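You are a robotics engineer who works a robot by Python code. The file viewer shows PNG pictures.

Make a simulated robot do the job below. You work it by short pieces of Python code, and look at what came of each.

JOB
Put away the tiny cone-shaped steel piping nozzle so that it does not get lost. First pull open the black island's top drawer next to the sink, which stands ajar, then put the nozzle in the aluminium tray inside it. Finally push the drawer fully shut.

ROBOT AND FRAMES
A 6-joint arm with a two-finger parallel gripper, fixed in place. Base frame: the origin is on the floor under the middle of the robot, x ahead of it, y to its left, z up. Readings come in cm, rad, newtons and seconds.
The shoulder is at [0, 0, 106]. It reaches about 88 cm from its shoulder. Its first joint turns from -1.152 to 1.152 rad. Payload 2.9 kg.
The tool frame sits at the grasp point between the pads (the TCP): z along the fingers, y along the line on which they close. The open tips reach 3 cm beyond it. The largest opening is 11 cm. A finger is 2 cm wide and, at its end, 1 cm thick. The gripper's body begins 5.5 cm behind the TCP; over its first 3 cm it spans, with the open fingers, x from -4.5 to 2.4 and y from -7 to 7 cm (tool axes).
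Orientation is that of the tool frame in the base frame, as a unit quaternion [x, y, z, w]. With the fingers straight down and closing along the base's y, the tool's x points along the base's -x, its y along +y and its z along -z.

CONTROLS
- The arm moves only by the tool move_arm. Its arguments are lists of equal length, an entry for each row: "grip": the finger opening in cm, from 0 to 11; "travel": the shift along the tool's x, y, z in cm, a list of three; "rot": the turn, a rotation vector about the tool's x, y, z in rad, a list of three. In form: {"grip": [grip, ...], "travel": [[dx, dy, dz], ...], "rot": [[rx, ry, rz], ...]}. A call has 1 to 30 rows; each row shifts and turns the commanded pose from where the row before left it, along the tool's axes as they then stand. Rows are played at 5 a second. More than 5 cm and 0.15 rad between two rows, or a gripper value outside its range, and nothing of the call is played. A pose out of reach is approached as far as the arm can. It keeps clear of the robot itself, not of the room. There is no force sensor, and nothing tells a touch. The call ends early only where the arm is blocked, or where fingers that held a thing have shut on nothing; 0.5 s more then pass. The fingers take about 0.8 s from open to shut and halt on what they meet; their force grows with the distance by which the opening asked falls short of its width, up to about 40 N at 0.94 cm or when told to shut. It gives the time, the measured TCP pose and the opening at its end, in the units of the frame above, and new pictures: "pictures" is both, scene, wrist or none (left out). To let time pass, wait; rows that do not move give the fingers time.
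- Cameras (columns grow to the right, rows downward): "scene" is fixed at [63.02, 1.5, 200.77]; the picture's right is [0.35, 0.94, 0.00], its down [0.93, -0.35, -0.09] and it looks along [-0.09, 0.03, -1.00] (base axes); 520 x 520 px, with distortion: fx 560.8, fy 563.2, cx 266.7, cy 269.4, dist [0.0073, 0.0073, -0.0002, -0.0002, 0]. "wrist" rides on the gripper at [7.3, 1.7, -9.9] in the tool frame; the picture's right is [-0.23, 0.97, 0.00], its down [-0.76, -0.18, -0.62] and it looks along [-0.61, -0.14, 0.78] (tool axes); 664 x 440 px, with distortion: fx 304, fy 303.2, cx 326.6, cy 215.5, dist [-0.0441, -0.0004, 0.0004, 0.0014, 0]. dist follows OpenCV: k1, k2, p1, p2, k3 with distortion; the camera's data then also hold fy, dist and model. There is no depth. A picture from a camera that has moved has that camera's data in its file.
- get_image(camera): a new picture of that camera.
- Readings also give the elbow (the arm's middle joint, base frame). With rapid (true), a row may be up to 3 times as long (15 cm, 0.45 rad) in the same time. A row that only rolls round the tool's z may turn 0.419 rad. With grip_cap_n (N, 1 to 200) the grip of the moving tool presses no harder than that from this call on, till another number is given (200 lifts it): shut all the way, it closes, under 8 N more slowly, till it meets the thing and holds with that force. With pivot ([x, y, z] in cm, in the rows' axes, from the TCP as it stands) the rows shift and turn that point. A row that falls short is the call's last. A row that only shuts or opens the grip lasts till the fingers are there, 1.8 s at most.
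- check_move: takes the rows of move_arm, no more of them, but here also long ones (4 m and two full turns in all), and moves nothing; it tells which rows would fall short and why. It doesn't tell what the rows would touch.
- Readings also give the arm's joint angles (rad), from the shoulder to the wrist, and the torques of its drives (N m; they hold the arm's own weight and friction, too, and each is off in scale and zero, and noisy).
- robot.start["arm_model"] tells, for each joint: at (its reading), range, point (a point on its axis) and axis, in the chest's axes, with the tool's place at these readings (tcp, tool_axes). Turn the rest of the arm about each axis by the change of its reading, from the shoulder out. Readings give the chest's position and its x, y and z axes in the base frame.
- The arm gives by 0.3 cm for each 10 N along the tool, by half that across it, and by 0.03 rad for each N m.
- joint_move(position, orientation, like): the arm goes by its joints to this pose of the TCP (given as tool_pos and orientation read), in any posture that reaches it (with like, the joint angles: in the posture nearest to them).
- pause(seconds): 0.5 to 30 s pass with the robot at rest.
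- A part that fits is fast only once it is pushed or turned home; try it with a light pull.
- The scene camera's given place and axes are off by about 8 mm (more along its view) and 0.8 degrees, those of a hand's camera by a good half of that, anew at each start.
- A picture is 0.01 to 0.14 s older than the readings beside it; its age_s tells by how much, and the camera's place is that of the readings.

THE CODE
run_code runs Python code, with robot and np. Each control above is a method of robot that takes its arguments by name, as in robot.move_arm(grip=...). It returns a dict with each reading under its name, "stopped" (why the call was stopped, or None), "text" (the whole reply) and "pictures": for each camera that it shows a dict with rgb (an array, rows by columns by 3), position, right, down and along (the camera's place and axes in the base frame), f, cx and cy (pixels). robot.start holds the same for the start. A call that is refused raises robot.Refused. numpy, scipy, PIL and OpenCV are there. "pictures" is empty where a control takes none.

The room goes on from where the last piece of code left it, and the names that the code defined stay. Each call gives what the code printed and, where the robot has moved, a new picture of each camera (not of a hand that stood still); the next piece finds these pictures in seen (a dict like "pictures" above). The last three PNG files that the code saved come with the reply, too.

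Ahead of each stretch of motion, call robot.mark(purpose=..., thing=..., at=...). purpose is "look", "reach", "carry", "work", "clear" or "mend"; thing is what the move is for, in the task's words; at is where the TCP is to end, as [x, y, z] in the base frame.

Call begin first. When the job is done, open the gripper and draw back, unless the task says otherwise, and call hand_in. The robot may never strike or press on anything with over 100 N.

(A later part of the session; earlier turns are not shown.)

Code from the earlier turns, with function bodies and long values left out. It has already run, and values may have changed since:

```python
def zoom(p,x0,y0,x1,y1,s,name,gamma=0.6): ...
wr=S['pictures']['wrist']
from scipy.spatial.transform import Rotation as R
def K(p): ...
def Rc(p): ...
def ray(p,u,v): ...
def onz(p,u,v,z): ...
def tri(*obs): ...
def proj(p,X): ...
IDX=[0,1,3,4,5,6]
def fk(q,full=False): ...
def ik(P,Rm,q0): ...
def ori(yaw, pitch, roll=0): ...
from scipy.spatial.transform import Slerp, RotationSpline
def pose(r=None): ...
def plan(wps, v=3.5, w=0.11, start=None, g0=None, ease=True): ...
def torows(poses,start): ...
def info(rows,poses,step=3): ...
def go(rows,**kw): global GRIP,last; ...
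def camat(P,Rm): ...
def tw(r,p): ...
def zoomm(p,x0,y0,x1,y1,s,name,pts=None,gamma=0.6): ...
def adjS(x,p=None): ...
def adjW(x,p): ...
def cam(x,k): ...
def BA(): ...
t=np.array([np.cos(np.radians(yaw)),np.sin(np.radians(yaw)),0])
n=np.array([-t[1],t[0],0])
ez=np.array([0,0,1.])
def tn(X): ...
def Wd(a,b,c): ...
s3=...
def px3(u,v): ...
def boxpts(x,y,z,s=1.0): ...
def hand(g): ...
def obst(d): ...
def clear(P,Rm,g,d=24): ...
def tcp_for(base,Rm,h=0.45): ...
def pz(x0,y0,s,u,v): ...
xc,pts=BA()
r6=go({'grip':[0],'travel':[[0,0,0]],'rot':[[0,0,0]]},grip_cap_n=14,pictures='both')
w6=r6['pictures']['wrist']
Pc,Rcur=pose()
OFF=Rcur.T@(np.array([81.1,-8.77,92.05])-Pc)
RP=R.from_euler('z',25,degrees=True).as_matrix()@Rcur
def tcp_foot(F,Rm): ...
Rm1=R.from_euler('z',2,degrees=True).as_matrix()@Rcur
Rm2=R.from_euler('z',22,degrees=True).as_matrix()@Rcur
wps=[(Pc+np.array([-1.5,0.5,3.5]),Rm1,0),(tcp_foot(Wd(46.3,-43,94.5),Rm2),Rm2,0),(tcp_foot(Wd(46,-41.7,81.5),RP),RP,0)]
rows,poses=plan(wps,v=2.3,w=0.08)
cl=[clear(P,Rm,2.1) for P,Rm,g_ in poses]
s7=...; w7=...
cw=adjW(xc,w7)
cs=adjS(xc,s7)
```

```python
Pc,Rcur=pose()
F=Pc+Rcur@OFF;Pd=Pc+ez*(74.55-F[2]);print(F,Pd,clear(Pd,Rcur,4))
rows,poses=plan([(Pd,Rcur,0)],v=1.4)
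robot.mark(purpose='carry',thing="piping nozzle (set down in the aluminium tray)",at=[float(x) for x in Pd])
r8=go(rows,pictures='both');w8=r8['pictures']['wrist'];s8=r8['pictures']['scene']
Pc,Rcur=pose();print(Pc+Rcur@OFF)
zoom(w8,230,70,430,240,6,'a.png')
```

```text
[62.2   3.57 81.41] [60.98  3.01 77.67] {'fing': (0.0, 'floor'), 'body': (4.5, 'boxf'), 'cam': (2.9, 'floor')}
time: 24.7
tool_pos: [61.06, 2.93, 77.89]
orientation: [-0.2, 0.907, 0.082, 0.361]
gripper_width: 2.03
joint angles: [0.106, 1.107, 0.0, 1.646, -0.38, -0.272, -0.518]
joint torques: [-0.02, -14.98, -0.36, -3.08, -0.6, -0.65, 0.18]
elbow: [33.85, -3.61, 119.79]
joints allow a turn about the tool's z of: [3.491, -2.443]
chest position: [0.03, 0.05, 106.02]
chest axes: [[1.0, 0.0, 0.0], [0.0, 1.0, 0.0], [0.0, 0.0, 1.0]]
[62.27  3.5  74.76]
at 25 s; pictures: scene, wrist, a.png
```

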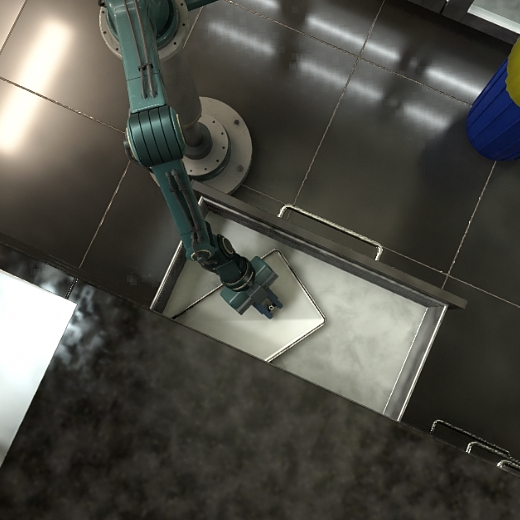

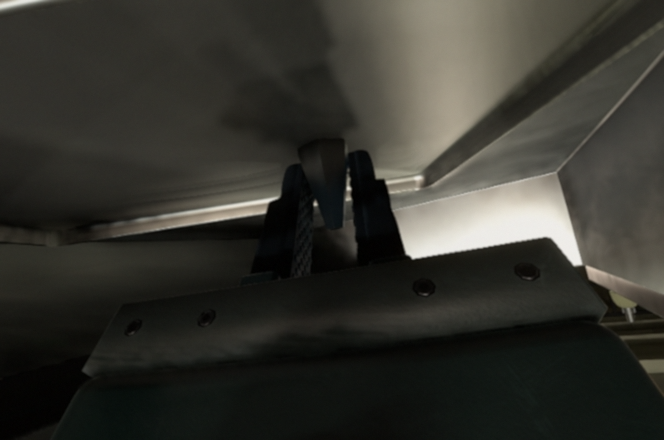

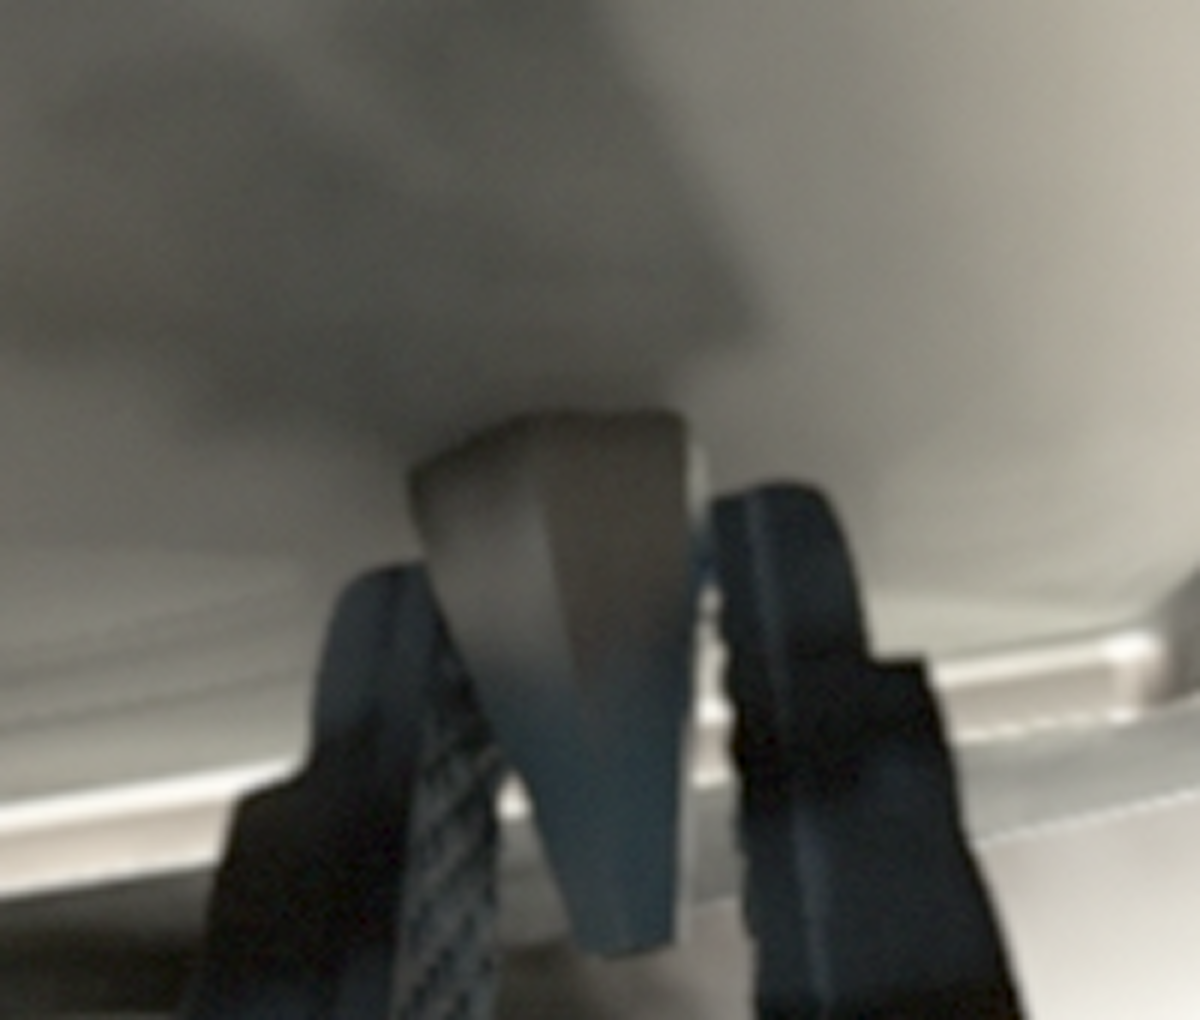

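```python
cs=adjS(xc,s8)
print('h2',tn(pts['h2']),'h3 post',tn(pts['h3']),'hc',tn(pts['hc']),'hp',tn(pts['hp']))
for nm,q,z in [('nb top',(900,577),82.65),('nb top',(965,603),82.65),('nb mid',(720,462),66),('nb mid',(820,505),66),('nb low',(500,325),40),('nb low',(700,415),40)]:
    print(nm,tn(onz(cs,*pz(380,380,7,*q),z)))
print('own at start',tn(onz(cs,245,313.2,82.65)),tn(onz(cs,330,350.5,82.65)))
print('own now',tn(onz(cs,*px3(500,180),82.65)),tn(onz(cs,*px3(730,281),82.65)))
print('edge',[tn(onz(cs,*pz(380,380,7,*q),92.1)) for q in [(130,293),(500,460),(900,640)]])
RS=ori(-44.5,28,-90)
Hb2=Wd(51,-44.9+23.9,82.65);Pg2=Hb2-1.4*RS[:,2]
Pc,Rcur=pose()
sl=Slerp([0,1],R.from_matrix([Rcur,RS]))
c0=tn(Pc)
wps=[(Wd(c0[0],c0[1]+0.3,89),Rcur,4.2),(Wd(46,-37,96),sl(0.12).as_matrix(),4),(Wd(49.5,-19,95),sl(0.68).as_matrix(),3.6),(Wd(51,-12.5,87.5),RS,3.4),(Pg2-4*RS[:,2],RS,3.4),(Pg2,RS,3.4)]
rows,poses=plan(wps,v=2.8,w=0.125,g0=4.2);info(rows,poses)
for P,Rm,g_ in poses: print(tn(P),clear(P,Rm,g_))
print('shut',clear(Pg2-30.3*n,RS,3.4,d=-6.3),ik(Pg2-30.3*n,RS,[-0.3,1.3,0,1,0.9,0.1,-0.9]))
```

```text
h2 [ 61.97 -51.08  65.98] h3 post [ 61.36 -54.51  40.13] hc [ 61.62 -45.17  82.67] hp [ 61.94 -49.05  82.79]
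nb top [102.42 -51.17  82.65]
nb top [104.4  -51.09  82.65]
nb mid [103.71 -51.23  66.  ]
nb mid [107.24 -51.19  66.  ]
nb low [105.06 -51.34  40.  ]
nb low [113.61 -51.39  40.  ]
own at start [ 41.53 -45.18  82.65] [ 60.67 -45.14  82.65]
own now [ 42.7  -21.08  82.65] [ 60.21 -21.17  82.65]
edge [array([ 76.3 , -51.95,  92.1 ]), array([ 86.99, -52.01,  92.1 ]), array([ 98.43, -52.05,  92.1 ])]
rows 23 max 3.24 0.105
0 [61.06  2.93 78.76] [ 0.11  1.08  0.    1.65 -0.38 -0.26 -0.51] 0.0 4.2
3 [60.95  3.04 86.1 ] [ 0.1   0.91  0.    1.72 -0.37 -0.16 -0.47] 0.0 4.2
6 [59.8   4.91 94.25] [ 0.02  0.7   0.    1.78 -0.24 -0.04 -0.4 ] 0.0 4.1
9 [56.41 10.23 95.94] [-0.23  0.61  0.    1.88  0.11 -0.02 -0.33] 0.0 3.9
12 [51.32 17.5  95.52] [-0.59  0.64  0.    1.89  0.56  0.08 -0.22] 0.0 3.7
15 [47.14 23.7  94.04] [-0.86  0.81  0.    1.74  0.93  0.29 -0.26] 0.0 3.6
18 [44.7  27.58 87.28] [-1.01  1.14  0.    1.47  1.23  0.41 -0.41] 0.0 3.4
21 [49.33 23.03 83.67] [-0.88  1.21  0.    1.45  1.16  0.29 -0.4 ] 0.0 3.4
22 [49.84 22.52 83.31] [-0.86  1.22  0.    1.45  1.15  0.27 -0.4 ] 0.0 3.4
[ 44.89 -41.5   78.76] {'fing': (0.6, 'floor'), 'body': (4.1, 'counter'), 'cam': (4.0, 'floor')}
[ 44.89 -41.48  80.74] {'fing': (2.6, 'floor'), 'body': (3.6, 'counter'), 'cam': (4.3, 'boxf')}
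[ 44.89 -41.43  83.47] {'fing': (5.3, 'floor'), 'body': (3.7, 'counter'), 'cam': (4.3, 'boxf')}
[ 44.89 -41.34  86.1 ] {'fing': (6.3, 'counter'), 'body': (3.9, 'counter'), 'cam': (4.5, 'boxf')}
[ 44.89 -41.22  88.61] {'fing': (6.2, 'counter'), 'body': (4.9, 'counter'), 'cam': (5.9, 'boxf')}
[ 45.02 -40.65  91.37] {'fing': (6.8, 'counter'), 'body': (6.6, 'counter'), 'cam': (7.2, 'front')}
[ 45.42 -39.21  94.25] {'fing': (8.4, 'counter'), 'body': (9.5, 'counter'), 'cam': (9.0, 'front')}
[ 45.9  -37.42  95.92] {'fing': (10.0, 'front'), 'body': (10.3, 'front'), 'cam': (10.0, 'front')}
[ 46.34 -35.5   95.99] {'fing': (8.6, 'front'), 'body': (9.7, 'front'), 'cam': (9.7, 'front')}
[ 46.83 -33.06  95.94] {'fing': (6.9, 'front'), 'body': (9.1, 'front'), 'cam': (9.6, 'front')}
[ 47.36 -30.27  95.84] {'fing': (5.1, 'front'), 'body': (9.2, 'front'), 'cam': (9.9, 'front')}
[ 47.91 -27.3   95.7 ] {'fing': (3.9, 'front'), 'body': (10.0, 'front'), 'cam': (11.0, 'front')}
[ 48.45 -24.34  95.52] {'fing': (3.8, 'front'), 'body': (11.2, 'front'), 'cam': (12.5, 'front')}
[ 48.97 -21.59  95.3 ] {'fing': (4.7, 'front'), 'body': (12.6, 'front'), 'cam': (14.3, 'front')}
[ 49.45 -19.22  95.03] {'fing': (6.0, 'front'), 'body': (14.0, 'front'), 'cam': (16.2, 'front')}
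[ 49.95 -17.01  94.04] {'fing': (7.0, 'front'), 'body': (14.8, 'bar'), 'cam': (17.4, 'bar')}
[ 50.47 -14.76  91.83] {'fing': (6.6, 'bar'), 'body': (14.9, 'bar'), 'cam': (17.8, 'bar')}
[ 50.87 -13.06  89.28] {'fing': (6.4, 'bar'), 'body': (14.9, 'bar'), 'cam': (18.0, 'bar')}
[ 51.   -12.55  87.28] {'fing': (6.1, 'bar'), 'body': (14.3, 'bar'), 'cam': (17.8, 'bar')}
[ 51.   -14.83  85.85] {'fing': (3.5, 'bar'), 'body': (11.7, 'bar'), 'cam': (15.1, 'bar')}
[ 51.   -17.39  84.54] {'fing': (1.3, 'bar'), 'body': (8.8, 'bar'), 'cam': (12.2, 'bar')}
[ 51.   -19.05  83.67] {'fing': (1.0, 'bar'), 'body': (6.9, 'bar'), 'cam': (10.3, 'bar')}
[ 51.   -19.76  83.31] {'fing': (1.0, 'front'), 'body': (6.1, 'bar'), 'cam': (9.5, 'bar')}
shut {'fing': (0.0, 'cab'), 'body': (3.0, 'counter'), 'cam': (9.5, 'bar')} (array([-0.31,  1.39,  0.  ,  0.91,  0.9 ,  0.08, -0.94]), np.float64(1.1118785895511578e-12))
at 25 s; pictures: none, as the robot has not moved
```

```python
Pc,Rcur=pose()
robot.mark(purpose='clear',thing="piping nozzle (let go in the tray)",at=[float(x) for x in Pc-0.15*ez])
r9=go({'grip':[0,4.2],'travel':[[float(x) for x in Rcur.T@(-0.15*ez)],[0,0,0]],'rot':[[0,0,0]]*2},pictures='wrist')
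zoom(r9['pictures']['wrist'],230,70,430,240,4,'c.png')
assert r9['gripper_width']>3.7 and not r9['stopped']
rows,poses=plan(wps,v=2.6,w=0.115)
robot.mark(purpose='reach',thing="top drawer's handle",at=[float(x) for x in Pg2])
r10=go(rows,pictures='both');w10=r10['pictures']['wrist'];s10=r10['pictures']['scene']
print(tn(Pg2),tn(pose()[0]))
zoomm(adjW(xc,w10),0,0,664,440,2,'a.png',np.linspace(Hb2-8*t,Hb2+8*t,17));zoom(s10,200,170,400,370,5,'b.png')
```

```text
time: 25.6
tool_pos: [60.91, 2.86, 77.67]
orientation: [-0.2, 0.907, 0.082, 0.361]
gripper_width: 4.24
joint angles: [0.106, 1.11, 0.0, 1.644, -0.38, -0.276, -0.518]
joint torques: [0.17, -15.16, -0.41, -3.19, -0.56, -0.54, 0.22]
elbow: [34.04, -3.68, 119.7]
joints allow a turn about the tool's z of: [3.491, -2.443]
chest position: [0.03, 0.05, 106.02]
chest axes: [[1.0, 0.0, 0.0], [0.0, 1.0, 0.0], [0.0, 0.0, 1.0]]
time: 30.8
tool_pos: [49.66, 22.34, 83.33]
orientation: [-0.331, 0.79, -0.475, 0.199]
gripper_width: 3.32
joint angles: [-0.866, 1.216, 0.0, 1.454, 1.155, 0.271, -0.394]
joint torques: [0.2, -14.64, -0.67, -3.07, 1.39, -0.4, 0.24]
elbow: [23.14, 26.84, 116.11]
joints allow a turn about the tool's z of: [3.316, -2.618]
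chest position: [0.03, 0.05, 106.02]
chest axes: [[1.0, 0.0, 0.0], [0.0, 1.0, 0.0], [0.0, 0.0, 1.0]]
[ 51.   -19.76  83.31] [ 50.74 -19.76  83.33]
at 31 s; pictures: scene, wrist, c.png, a.png, b.png
```

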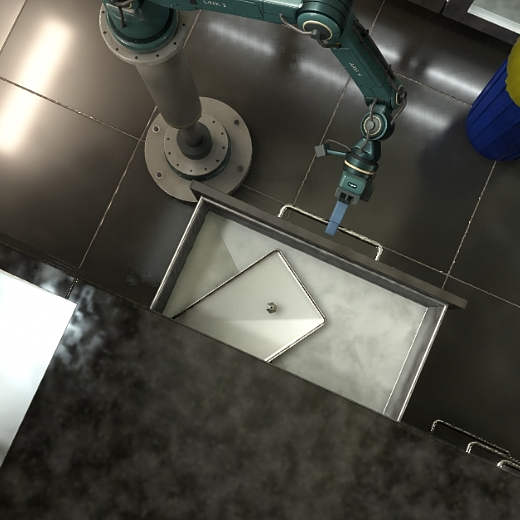

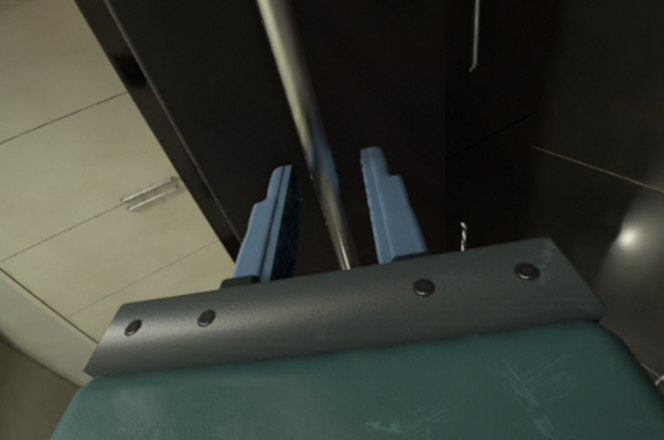

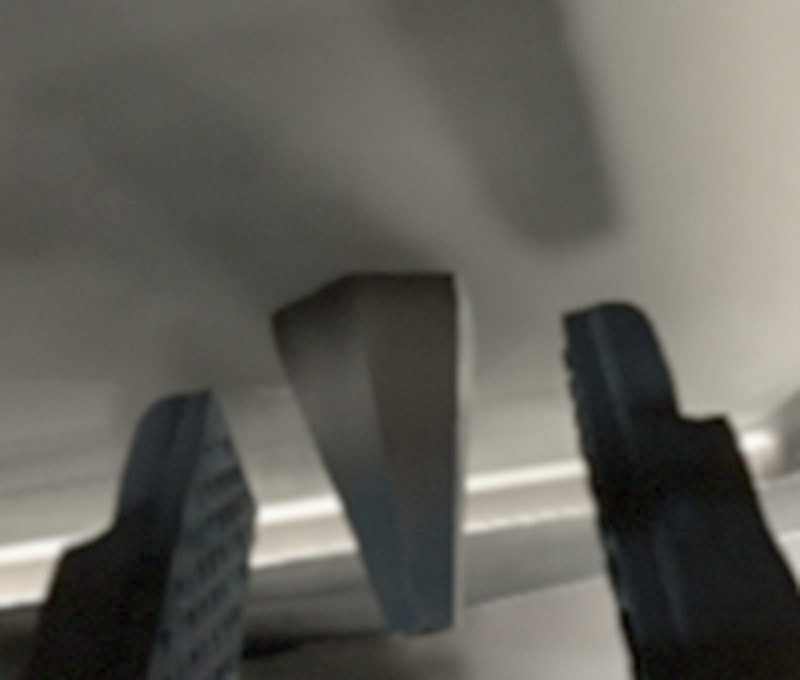

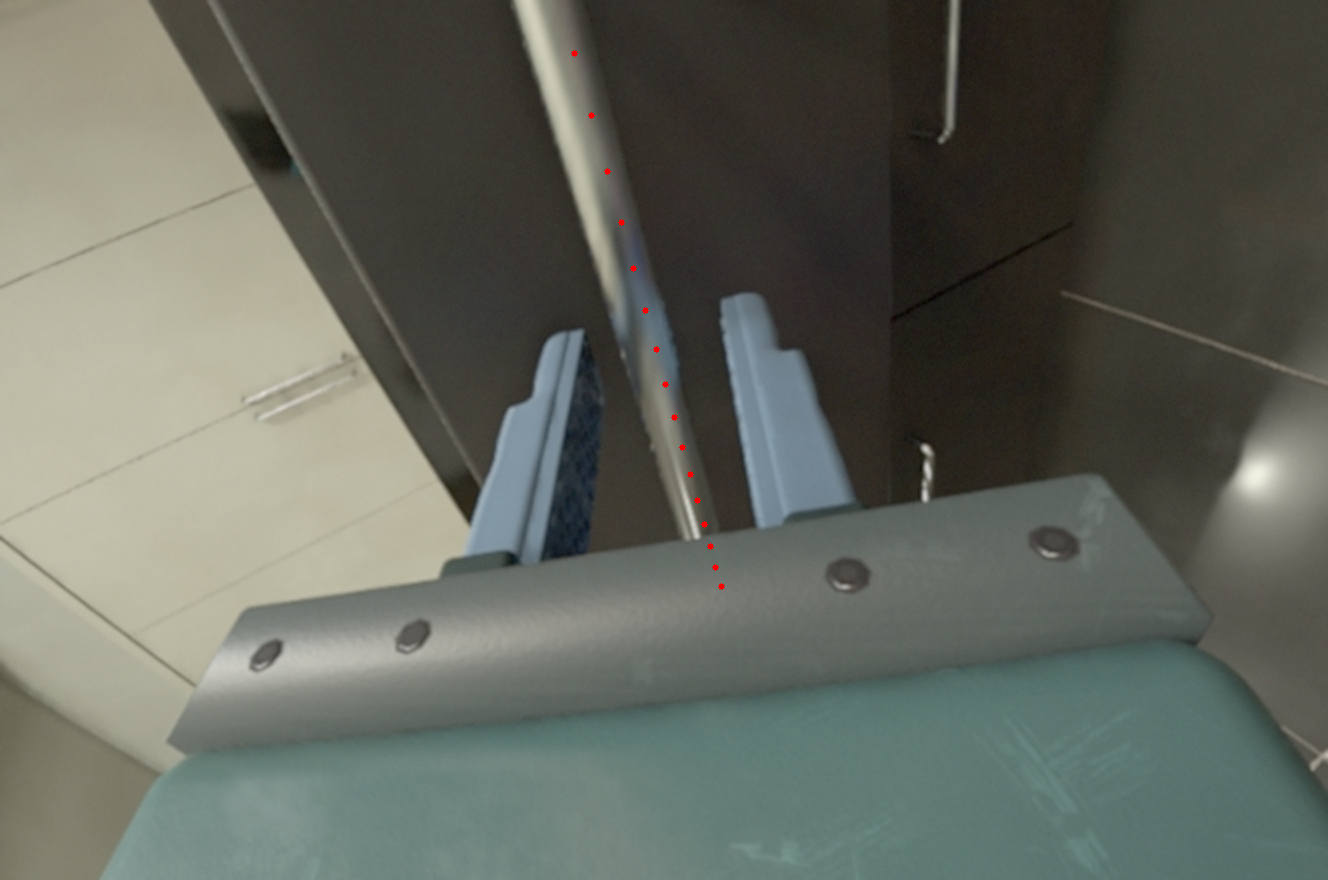

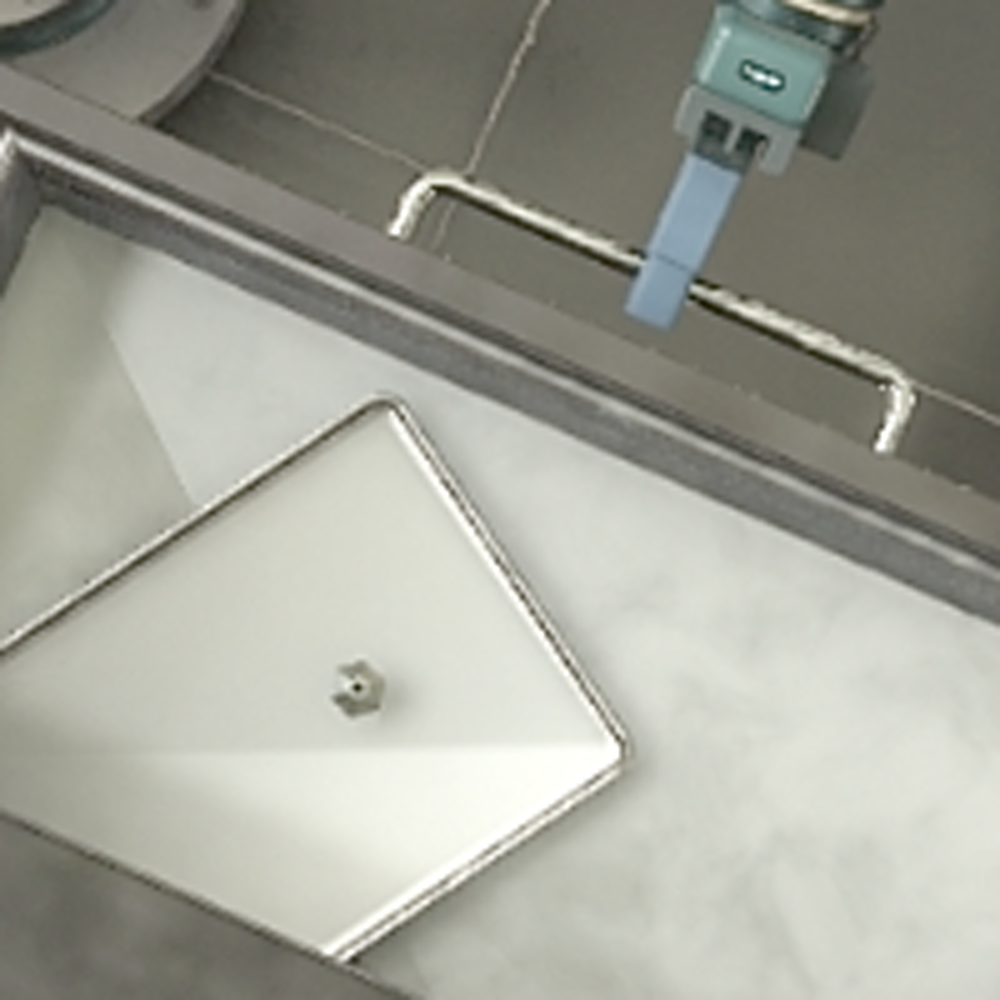

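```python
Pc,Rcur=pose()
robot.mark(purpose='work',thing="top drawer (push shut by its handle)",at=[float(x) for x in Pc-30.2*n])
r=go({'grip':[0],'travel':[[0,0,0]],'rot':[[0,0,0]]},grip_cap_n=200,pictures='wrist');wg=r['pictures']['wrist']
assert 0.8<r['gripper_width']<1.5 and not r['stopped']
Pc,Rcur=pose()
ds=np.cumsum([0.5,1.1,1.7]+[2]*11+[1.6,1.2,0.8,0.6,0.4,0.25,0.2])
rows=torows([(Pc-d*n,Rcur,0) for d in ds],(Pc,Rcur))
r11=go(rows,pictures='both');w11=r11['pictures']['wrist'];s11=r11['pictures']['scene']
print(ds[-1],tn(Pc),tn(pose()[0]))
zoom(w11,0,0,664,440,2,'a.png',0.45);zoom(s11,120,270,520,500,3,'b.png')
```

```text
time: 31.8
tool_pos: [49.79, 22.56, 83.35]
orientation: [-0.331, 0.79, -0.476, 0.201]
gripper_width: 1.15
joint angles: [-0.866, 1.215, 0.0, 1.456, 1.157, 0.271, -0.394]
joint torques: [-0.62, -13.57, -0.63, -2.42, 0.6, -0.1, 0.18]
elbow: [23.02, 27.07, 115.85]
joints allow a turn about the tool's z of: [3.316, -2.618]
chest position: [0.03, 0.05, 106.02]
chest axes: [[1.0, 0.0, 0.0], [0.0, 1.0, 0.0], [0.0, 0.0, 1.0]]
time: 36.2
tool_pos: [70.98, 1.27, 83.35]
orientation: [-0.328, 0.791, -0.479, 0.195]
gripper_width: 1.16
joint angles: [-0.314, 1.379, 0.0, 0.934, 0.916, 0.075, -0.927]
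joint torques: [0.86, -15.58, -0.55, -7.13, -1.57, -2.05, 0.08]
elbow: [34.83, 11.65, 110.24]
joints allow a turn about the tool's z of: [3.84, -1.92]
chest position: [-0.01, 0.05, 106.02]
chest axes: [[1.0, 0.0, 0.0004], [0.0, 1.0, 0.0], [-0.0004, 0.0, 1.0]]
30.35 [ 50.99 -19.7   83.35] [ 50.66 -49.74  83.35]
at 36 s; pictures: scene, wrist, a.png, b.png
```

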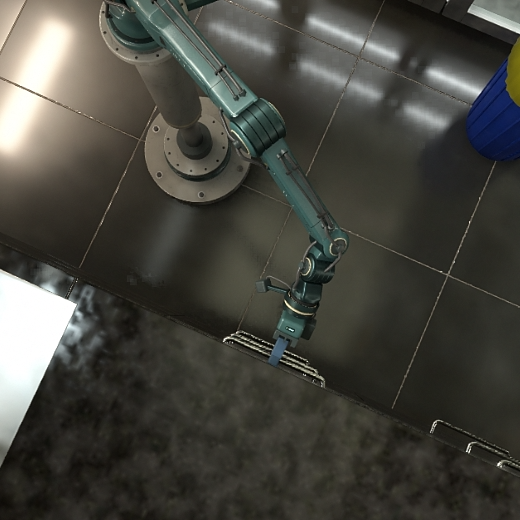

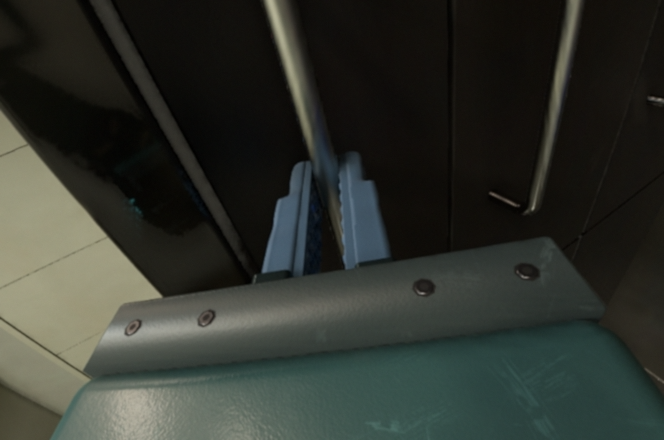

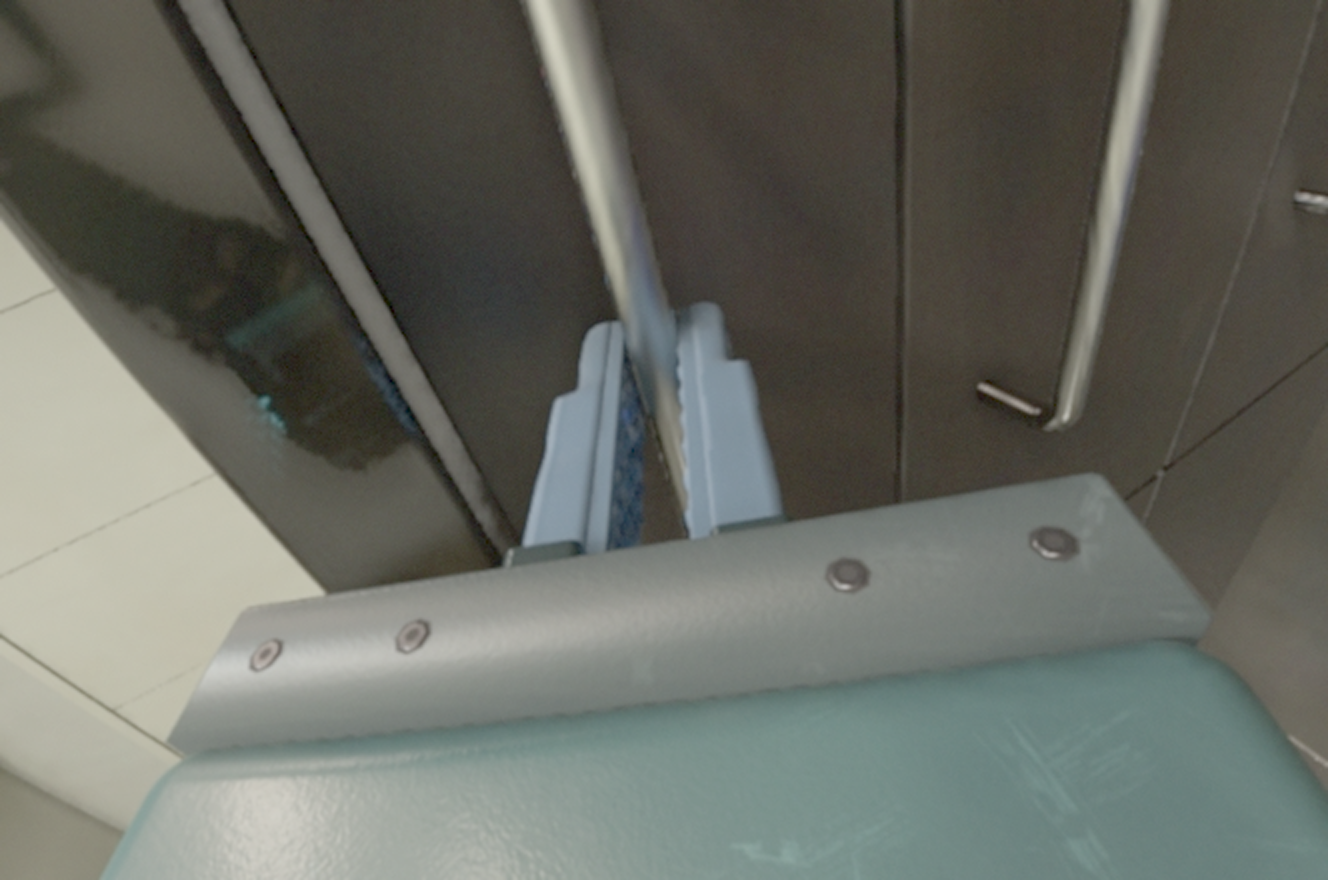

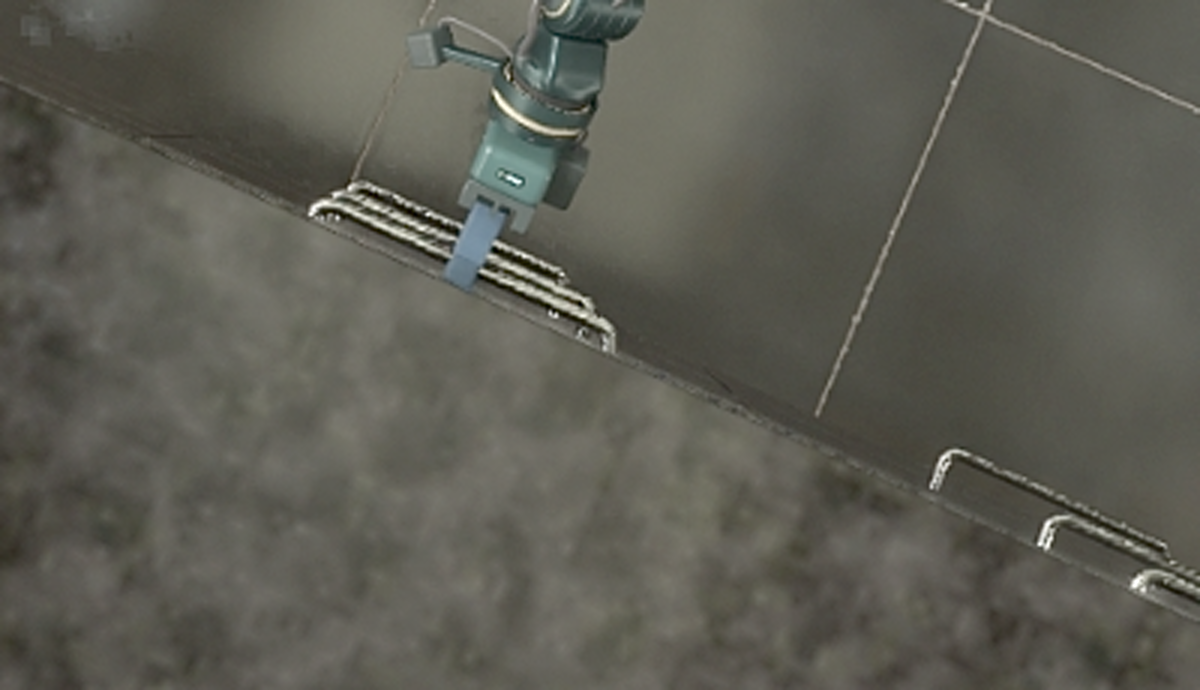

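```python
from scipy.ndimage import map_coordinates
cs=adjS(xc,s11);G=s11['rgb'].mean(2)
def prof(Gi,ts,z,ns):
    out=[]
    for b in ns:
        uv=proj(cs,[Wd(a,b,z) for a in ts]);out.append(map_coordinates(Gi,[uv[:,1],uv[:,0]],order=1).mean())
    return np.array(out)
ns=np.arange(-52.2,-48.4,0.15)
p1=prof(G,np.r_[np.arange(43,48,.2)],82.65,ns);p2=prof(G,np.r_[np.arange(54,59,.2)],82.65,ns);p3=prof(G,np.arange(102.3,104.3,.1),82.65,ns)
for row in zip(ns,p1,p2,p3): print(np.array(row))
def J(q):
    p,r_=fk(q);p=p+1.4*r_[:,2];cols=[]
    for i in IDX:
        d=np.array(q,float);d[i]+=1e-4;p2,r2_=fk(d);cols.append((p2+1.4*r2_[:,2]-p)/1e-4/100)
    return np.array(cols)
dt_=(np.array(r11['joint torques'])-np.array([0.1,-17.3,0,-5.0,1.15,-0.75,0.18]))[IDX]
Ff=np.linalg.lstsq(J(r11['joint angles']),dt_,rcond=None)[0];print('force t,n,z',tn(Ff))
a=np.hstack([wg['rgb'][0:280,230:410],w11['rgb'][0:280,230:410]]);zoom({'rgb':a},0,0,360,280,3,'a.png')
zoom(w11,420,0,664,280,4,'b.png',0.4)
```

```text
[-52.2   55.71  56.26  47.96]
[-52.05  46.5   49.63  40.07]
[-51.9   42.61  55.28  20.18]
[-51.75  40.81  53.15   8.67]
[-51.6   28.41  28.11  22.78]
[-51.45  12.04   9.65  49.87]
[-51.3   18.78  24.49  70.01]
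[-51.15  75.37  87.21  88.91]
[-51.   155.74 147.29 101.95]
[-50.85 157.04 150.73  61.74]
[-50.7  100.05 115.73  26.45]
[-50.55  57.91  57.45  37.7 ]
[-50.4   29.3   25.35  60.28]
[-50.25  47.37  60.35  62.84]
[-50.1  121.46 127.73  63.81]
[-49.95 150.82 149.69  48.08]
[-49.8  114.5  106.96  39.59]
[-49.65  63.15  49.8   38.6 ]
[-49.5   23.18  23.4   39.11]
[-49.35   7.29  18.62  37.26]
[-49.2   13.21  28.29  37.72]
[-49.05  56.82  68.14  36.04]
[-48.9  103.47  98.69  34.28]
[-48.75 103.81  72.43  34.53]
[-48.6   54.74  36.61  32.4 ]
[-48.45  26.36  30.05  32.55]
force t,n,z [ 11.82 -13.44  -8.11]
at 36 s; pictures: a.png, b.png
```

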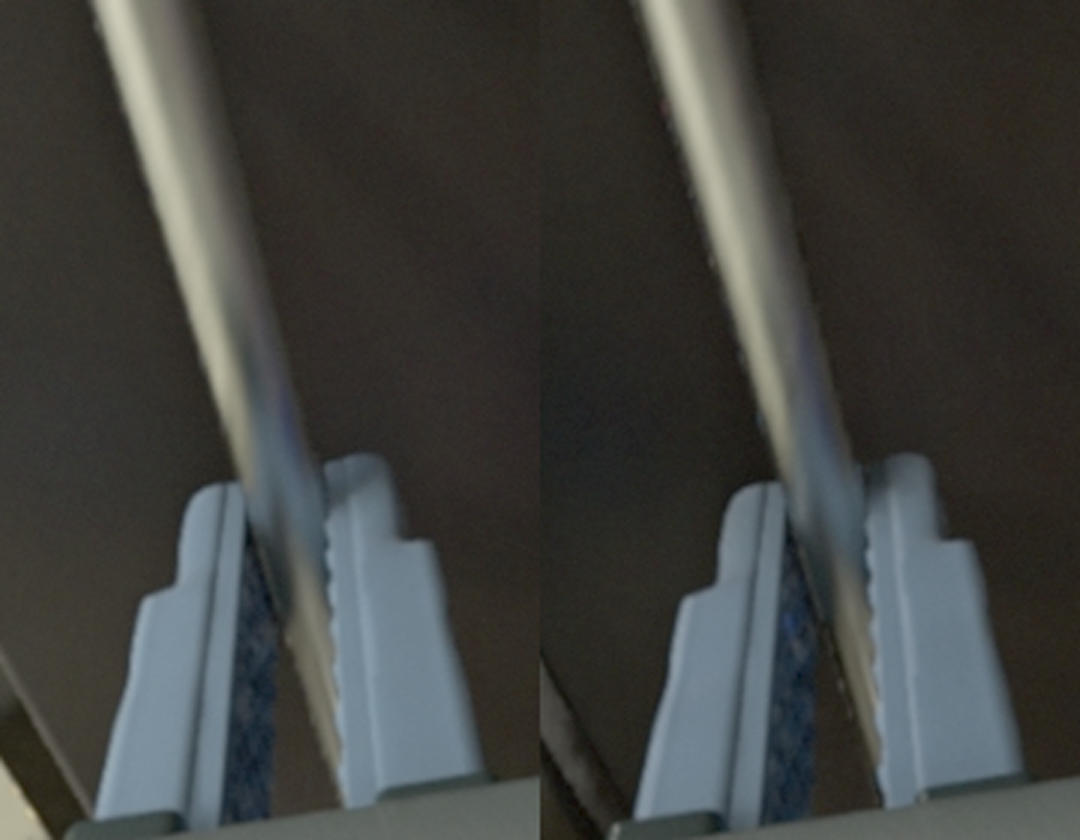

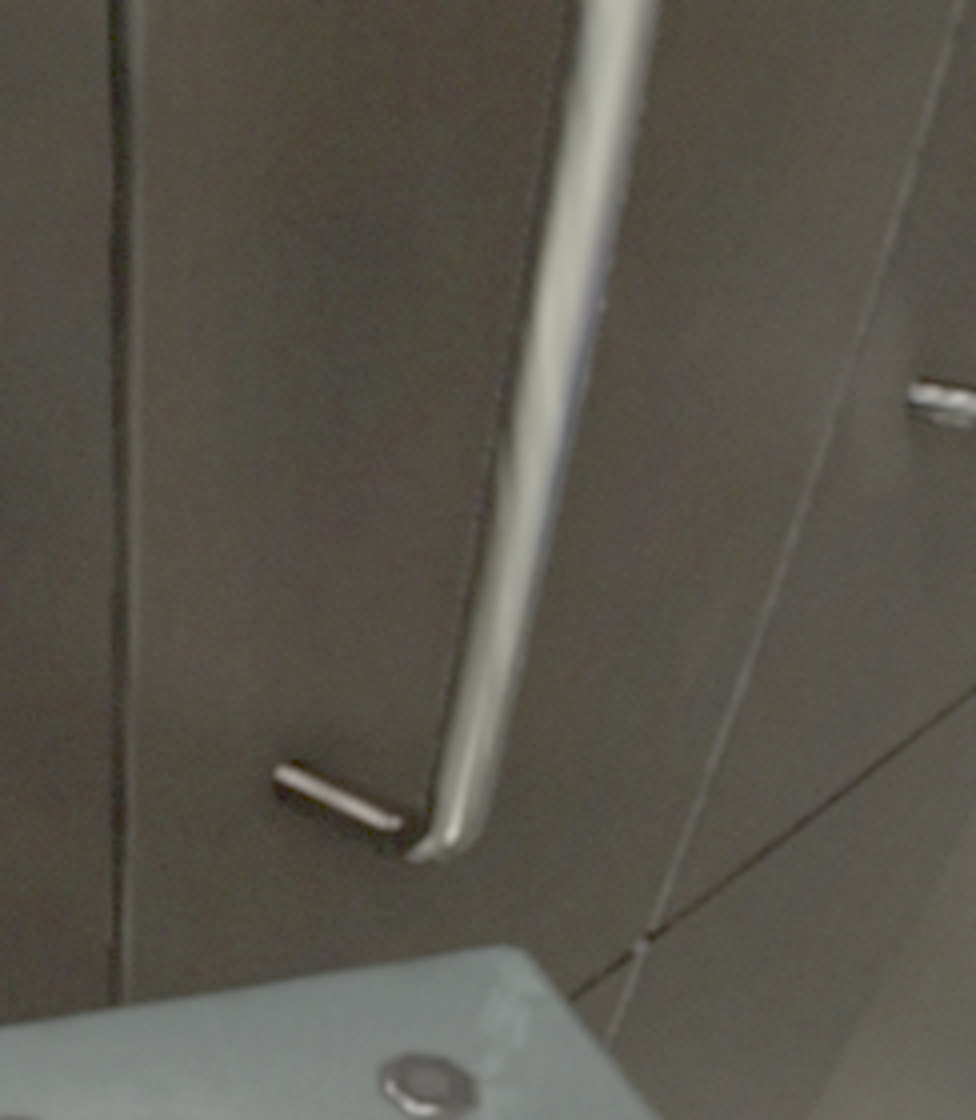

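```python
Pc,Rcur=pose()
Pe=Pc-15*Rcur[:,2]+2*ez
robot.mark(purpose='clear',thing="top drawer's handle",at=[float(x) for x in Pe])
r=go({'grip':[3.3],'travel':[[0,0,0]],'rot':[[0,0,0]]},pictures='none')
assert r['gripper_width']>2.8
Pc,Rcur=pose()
rows,poses=plan([(Pc-5*Rcur[:,2],Rcur,3.3),(Pe,Rcur,8)],v=2.6)
r12=go(rows,pictures='both');w12=r12['pictures']['wrist'];s12=r12['pictures']['scene']
G=s12['rgb'].mean(2);ns=np.arange(-51.5,-50.4,0.05)
for nm,z in (('top',82.65),('second',66),('third',40.1)):
    p=prof(G,np.arange(43,59,.2),z,ns);print(nm,ns[p.argmax()])
zoom(w12,0,0,664,440,2,'a.png',0.45);zoom(s12,120,220,520,500,3,'b.png')
```

```text
time: 37.0
tool_pos: [71.45, 1.24, 83.2]
orientation: [-0.332, 0.79, -0.475, 0.199]
gripper_width: 3.28
joint angles: [-0.307, 1.388, 0.0, 0.916, 0.899, 0.07, -0.935]
joint torques: [0.16, -17.64, -0.06, -4.91, 0.9, -0.83, 0.28]
elbow: [34.98, 11.09, 109.76]
joints allow a turn about the tool's z of: [3.84, -1.92]
chest position: [0.03, 0.05, 106.02]
chest axes: [[1.0, 0.0, 0.0], [0.0, 1.0, 0.0], [0.0, 0.0, 1.0]]
time: 39.2
tool_pos: [61.6, 10.79, 92.34]
orientation: [-0.328, 0.79, -0.476, 0.202]
gripper_width: 7.97
joint angles: [-0.543, 1.058, 0.0, 1.388, 1.044, 0.129, -0.719]
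joint torques: [0.24, -15.07, -0.62, -4.46, 1.3, -0.5, 0.18]
elbow: [28.77, 17.17, 121.38]
joints allow a turn about the tool's z of: [3.665, -2.269]
chest position: [0.03, 0.05, 106.02]
chest axes: [[1.0, 0.0, 0.0], [0.0, 1.0, 0.0], [0.0, 0.0, 1.0]]
top -50.95000000000003
second -50.900000000000034
third -50.85000000000004
at 39 s; pictures: scene, wrist, a.png, b.png
```

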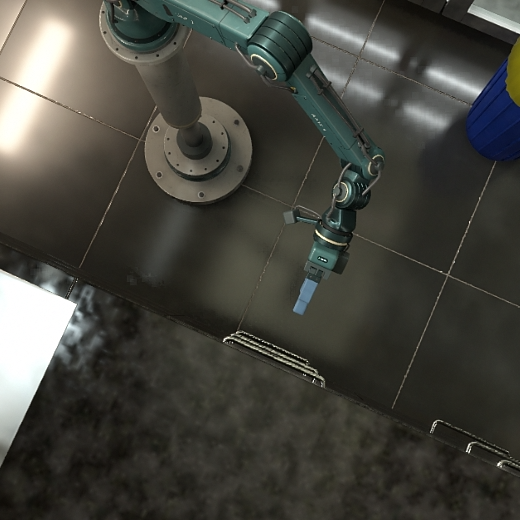

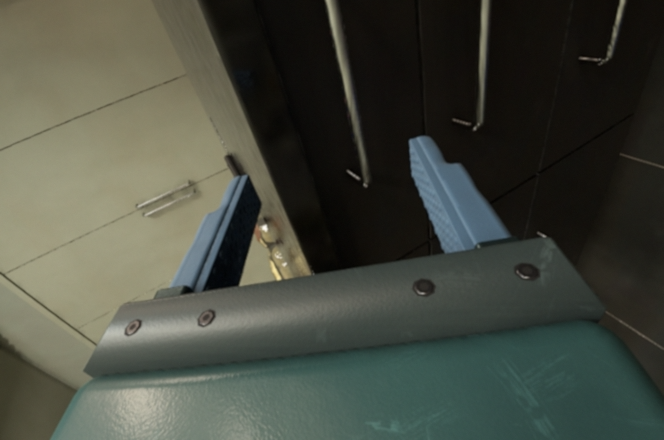

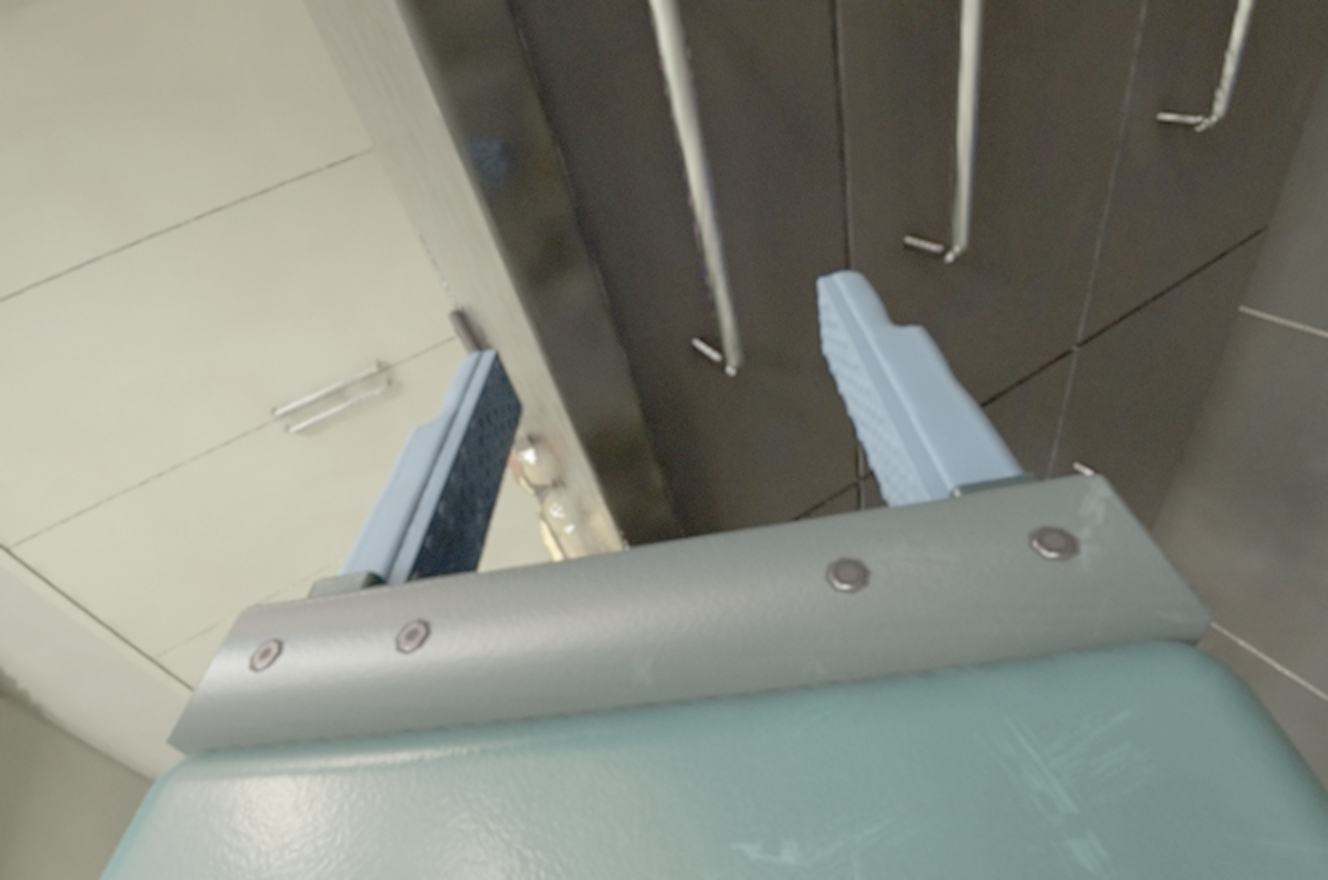

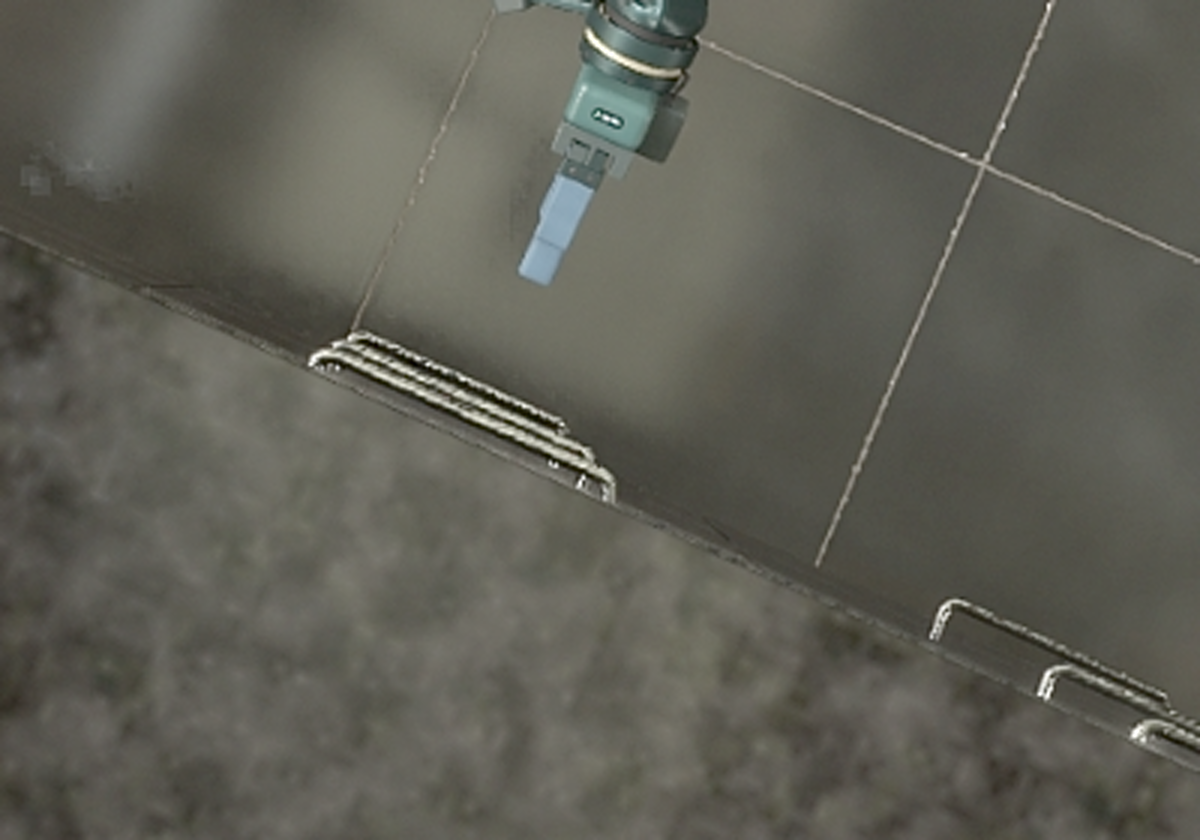

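Request:
hand_in()

```text
Handed in.
```

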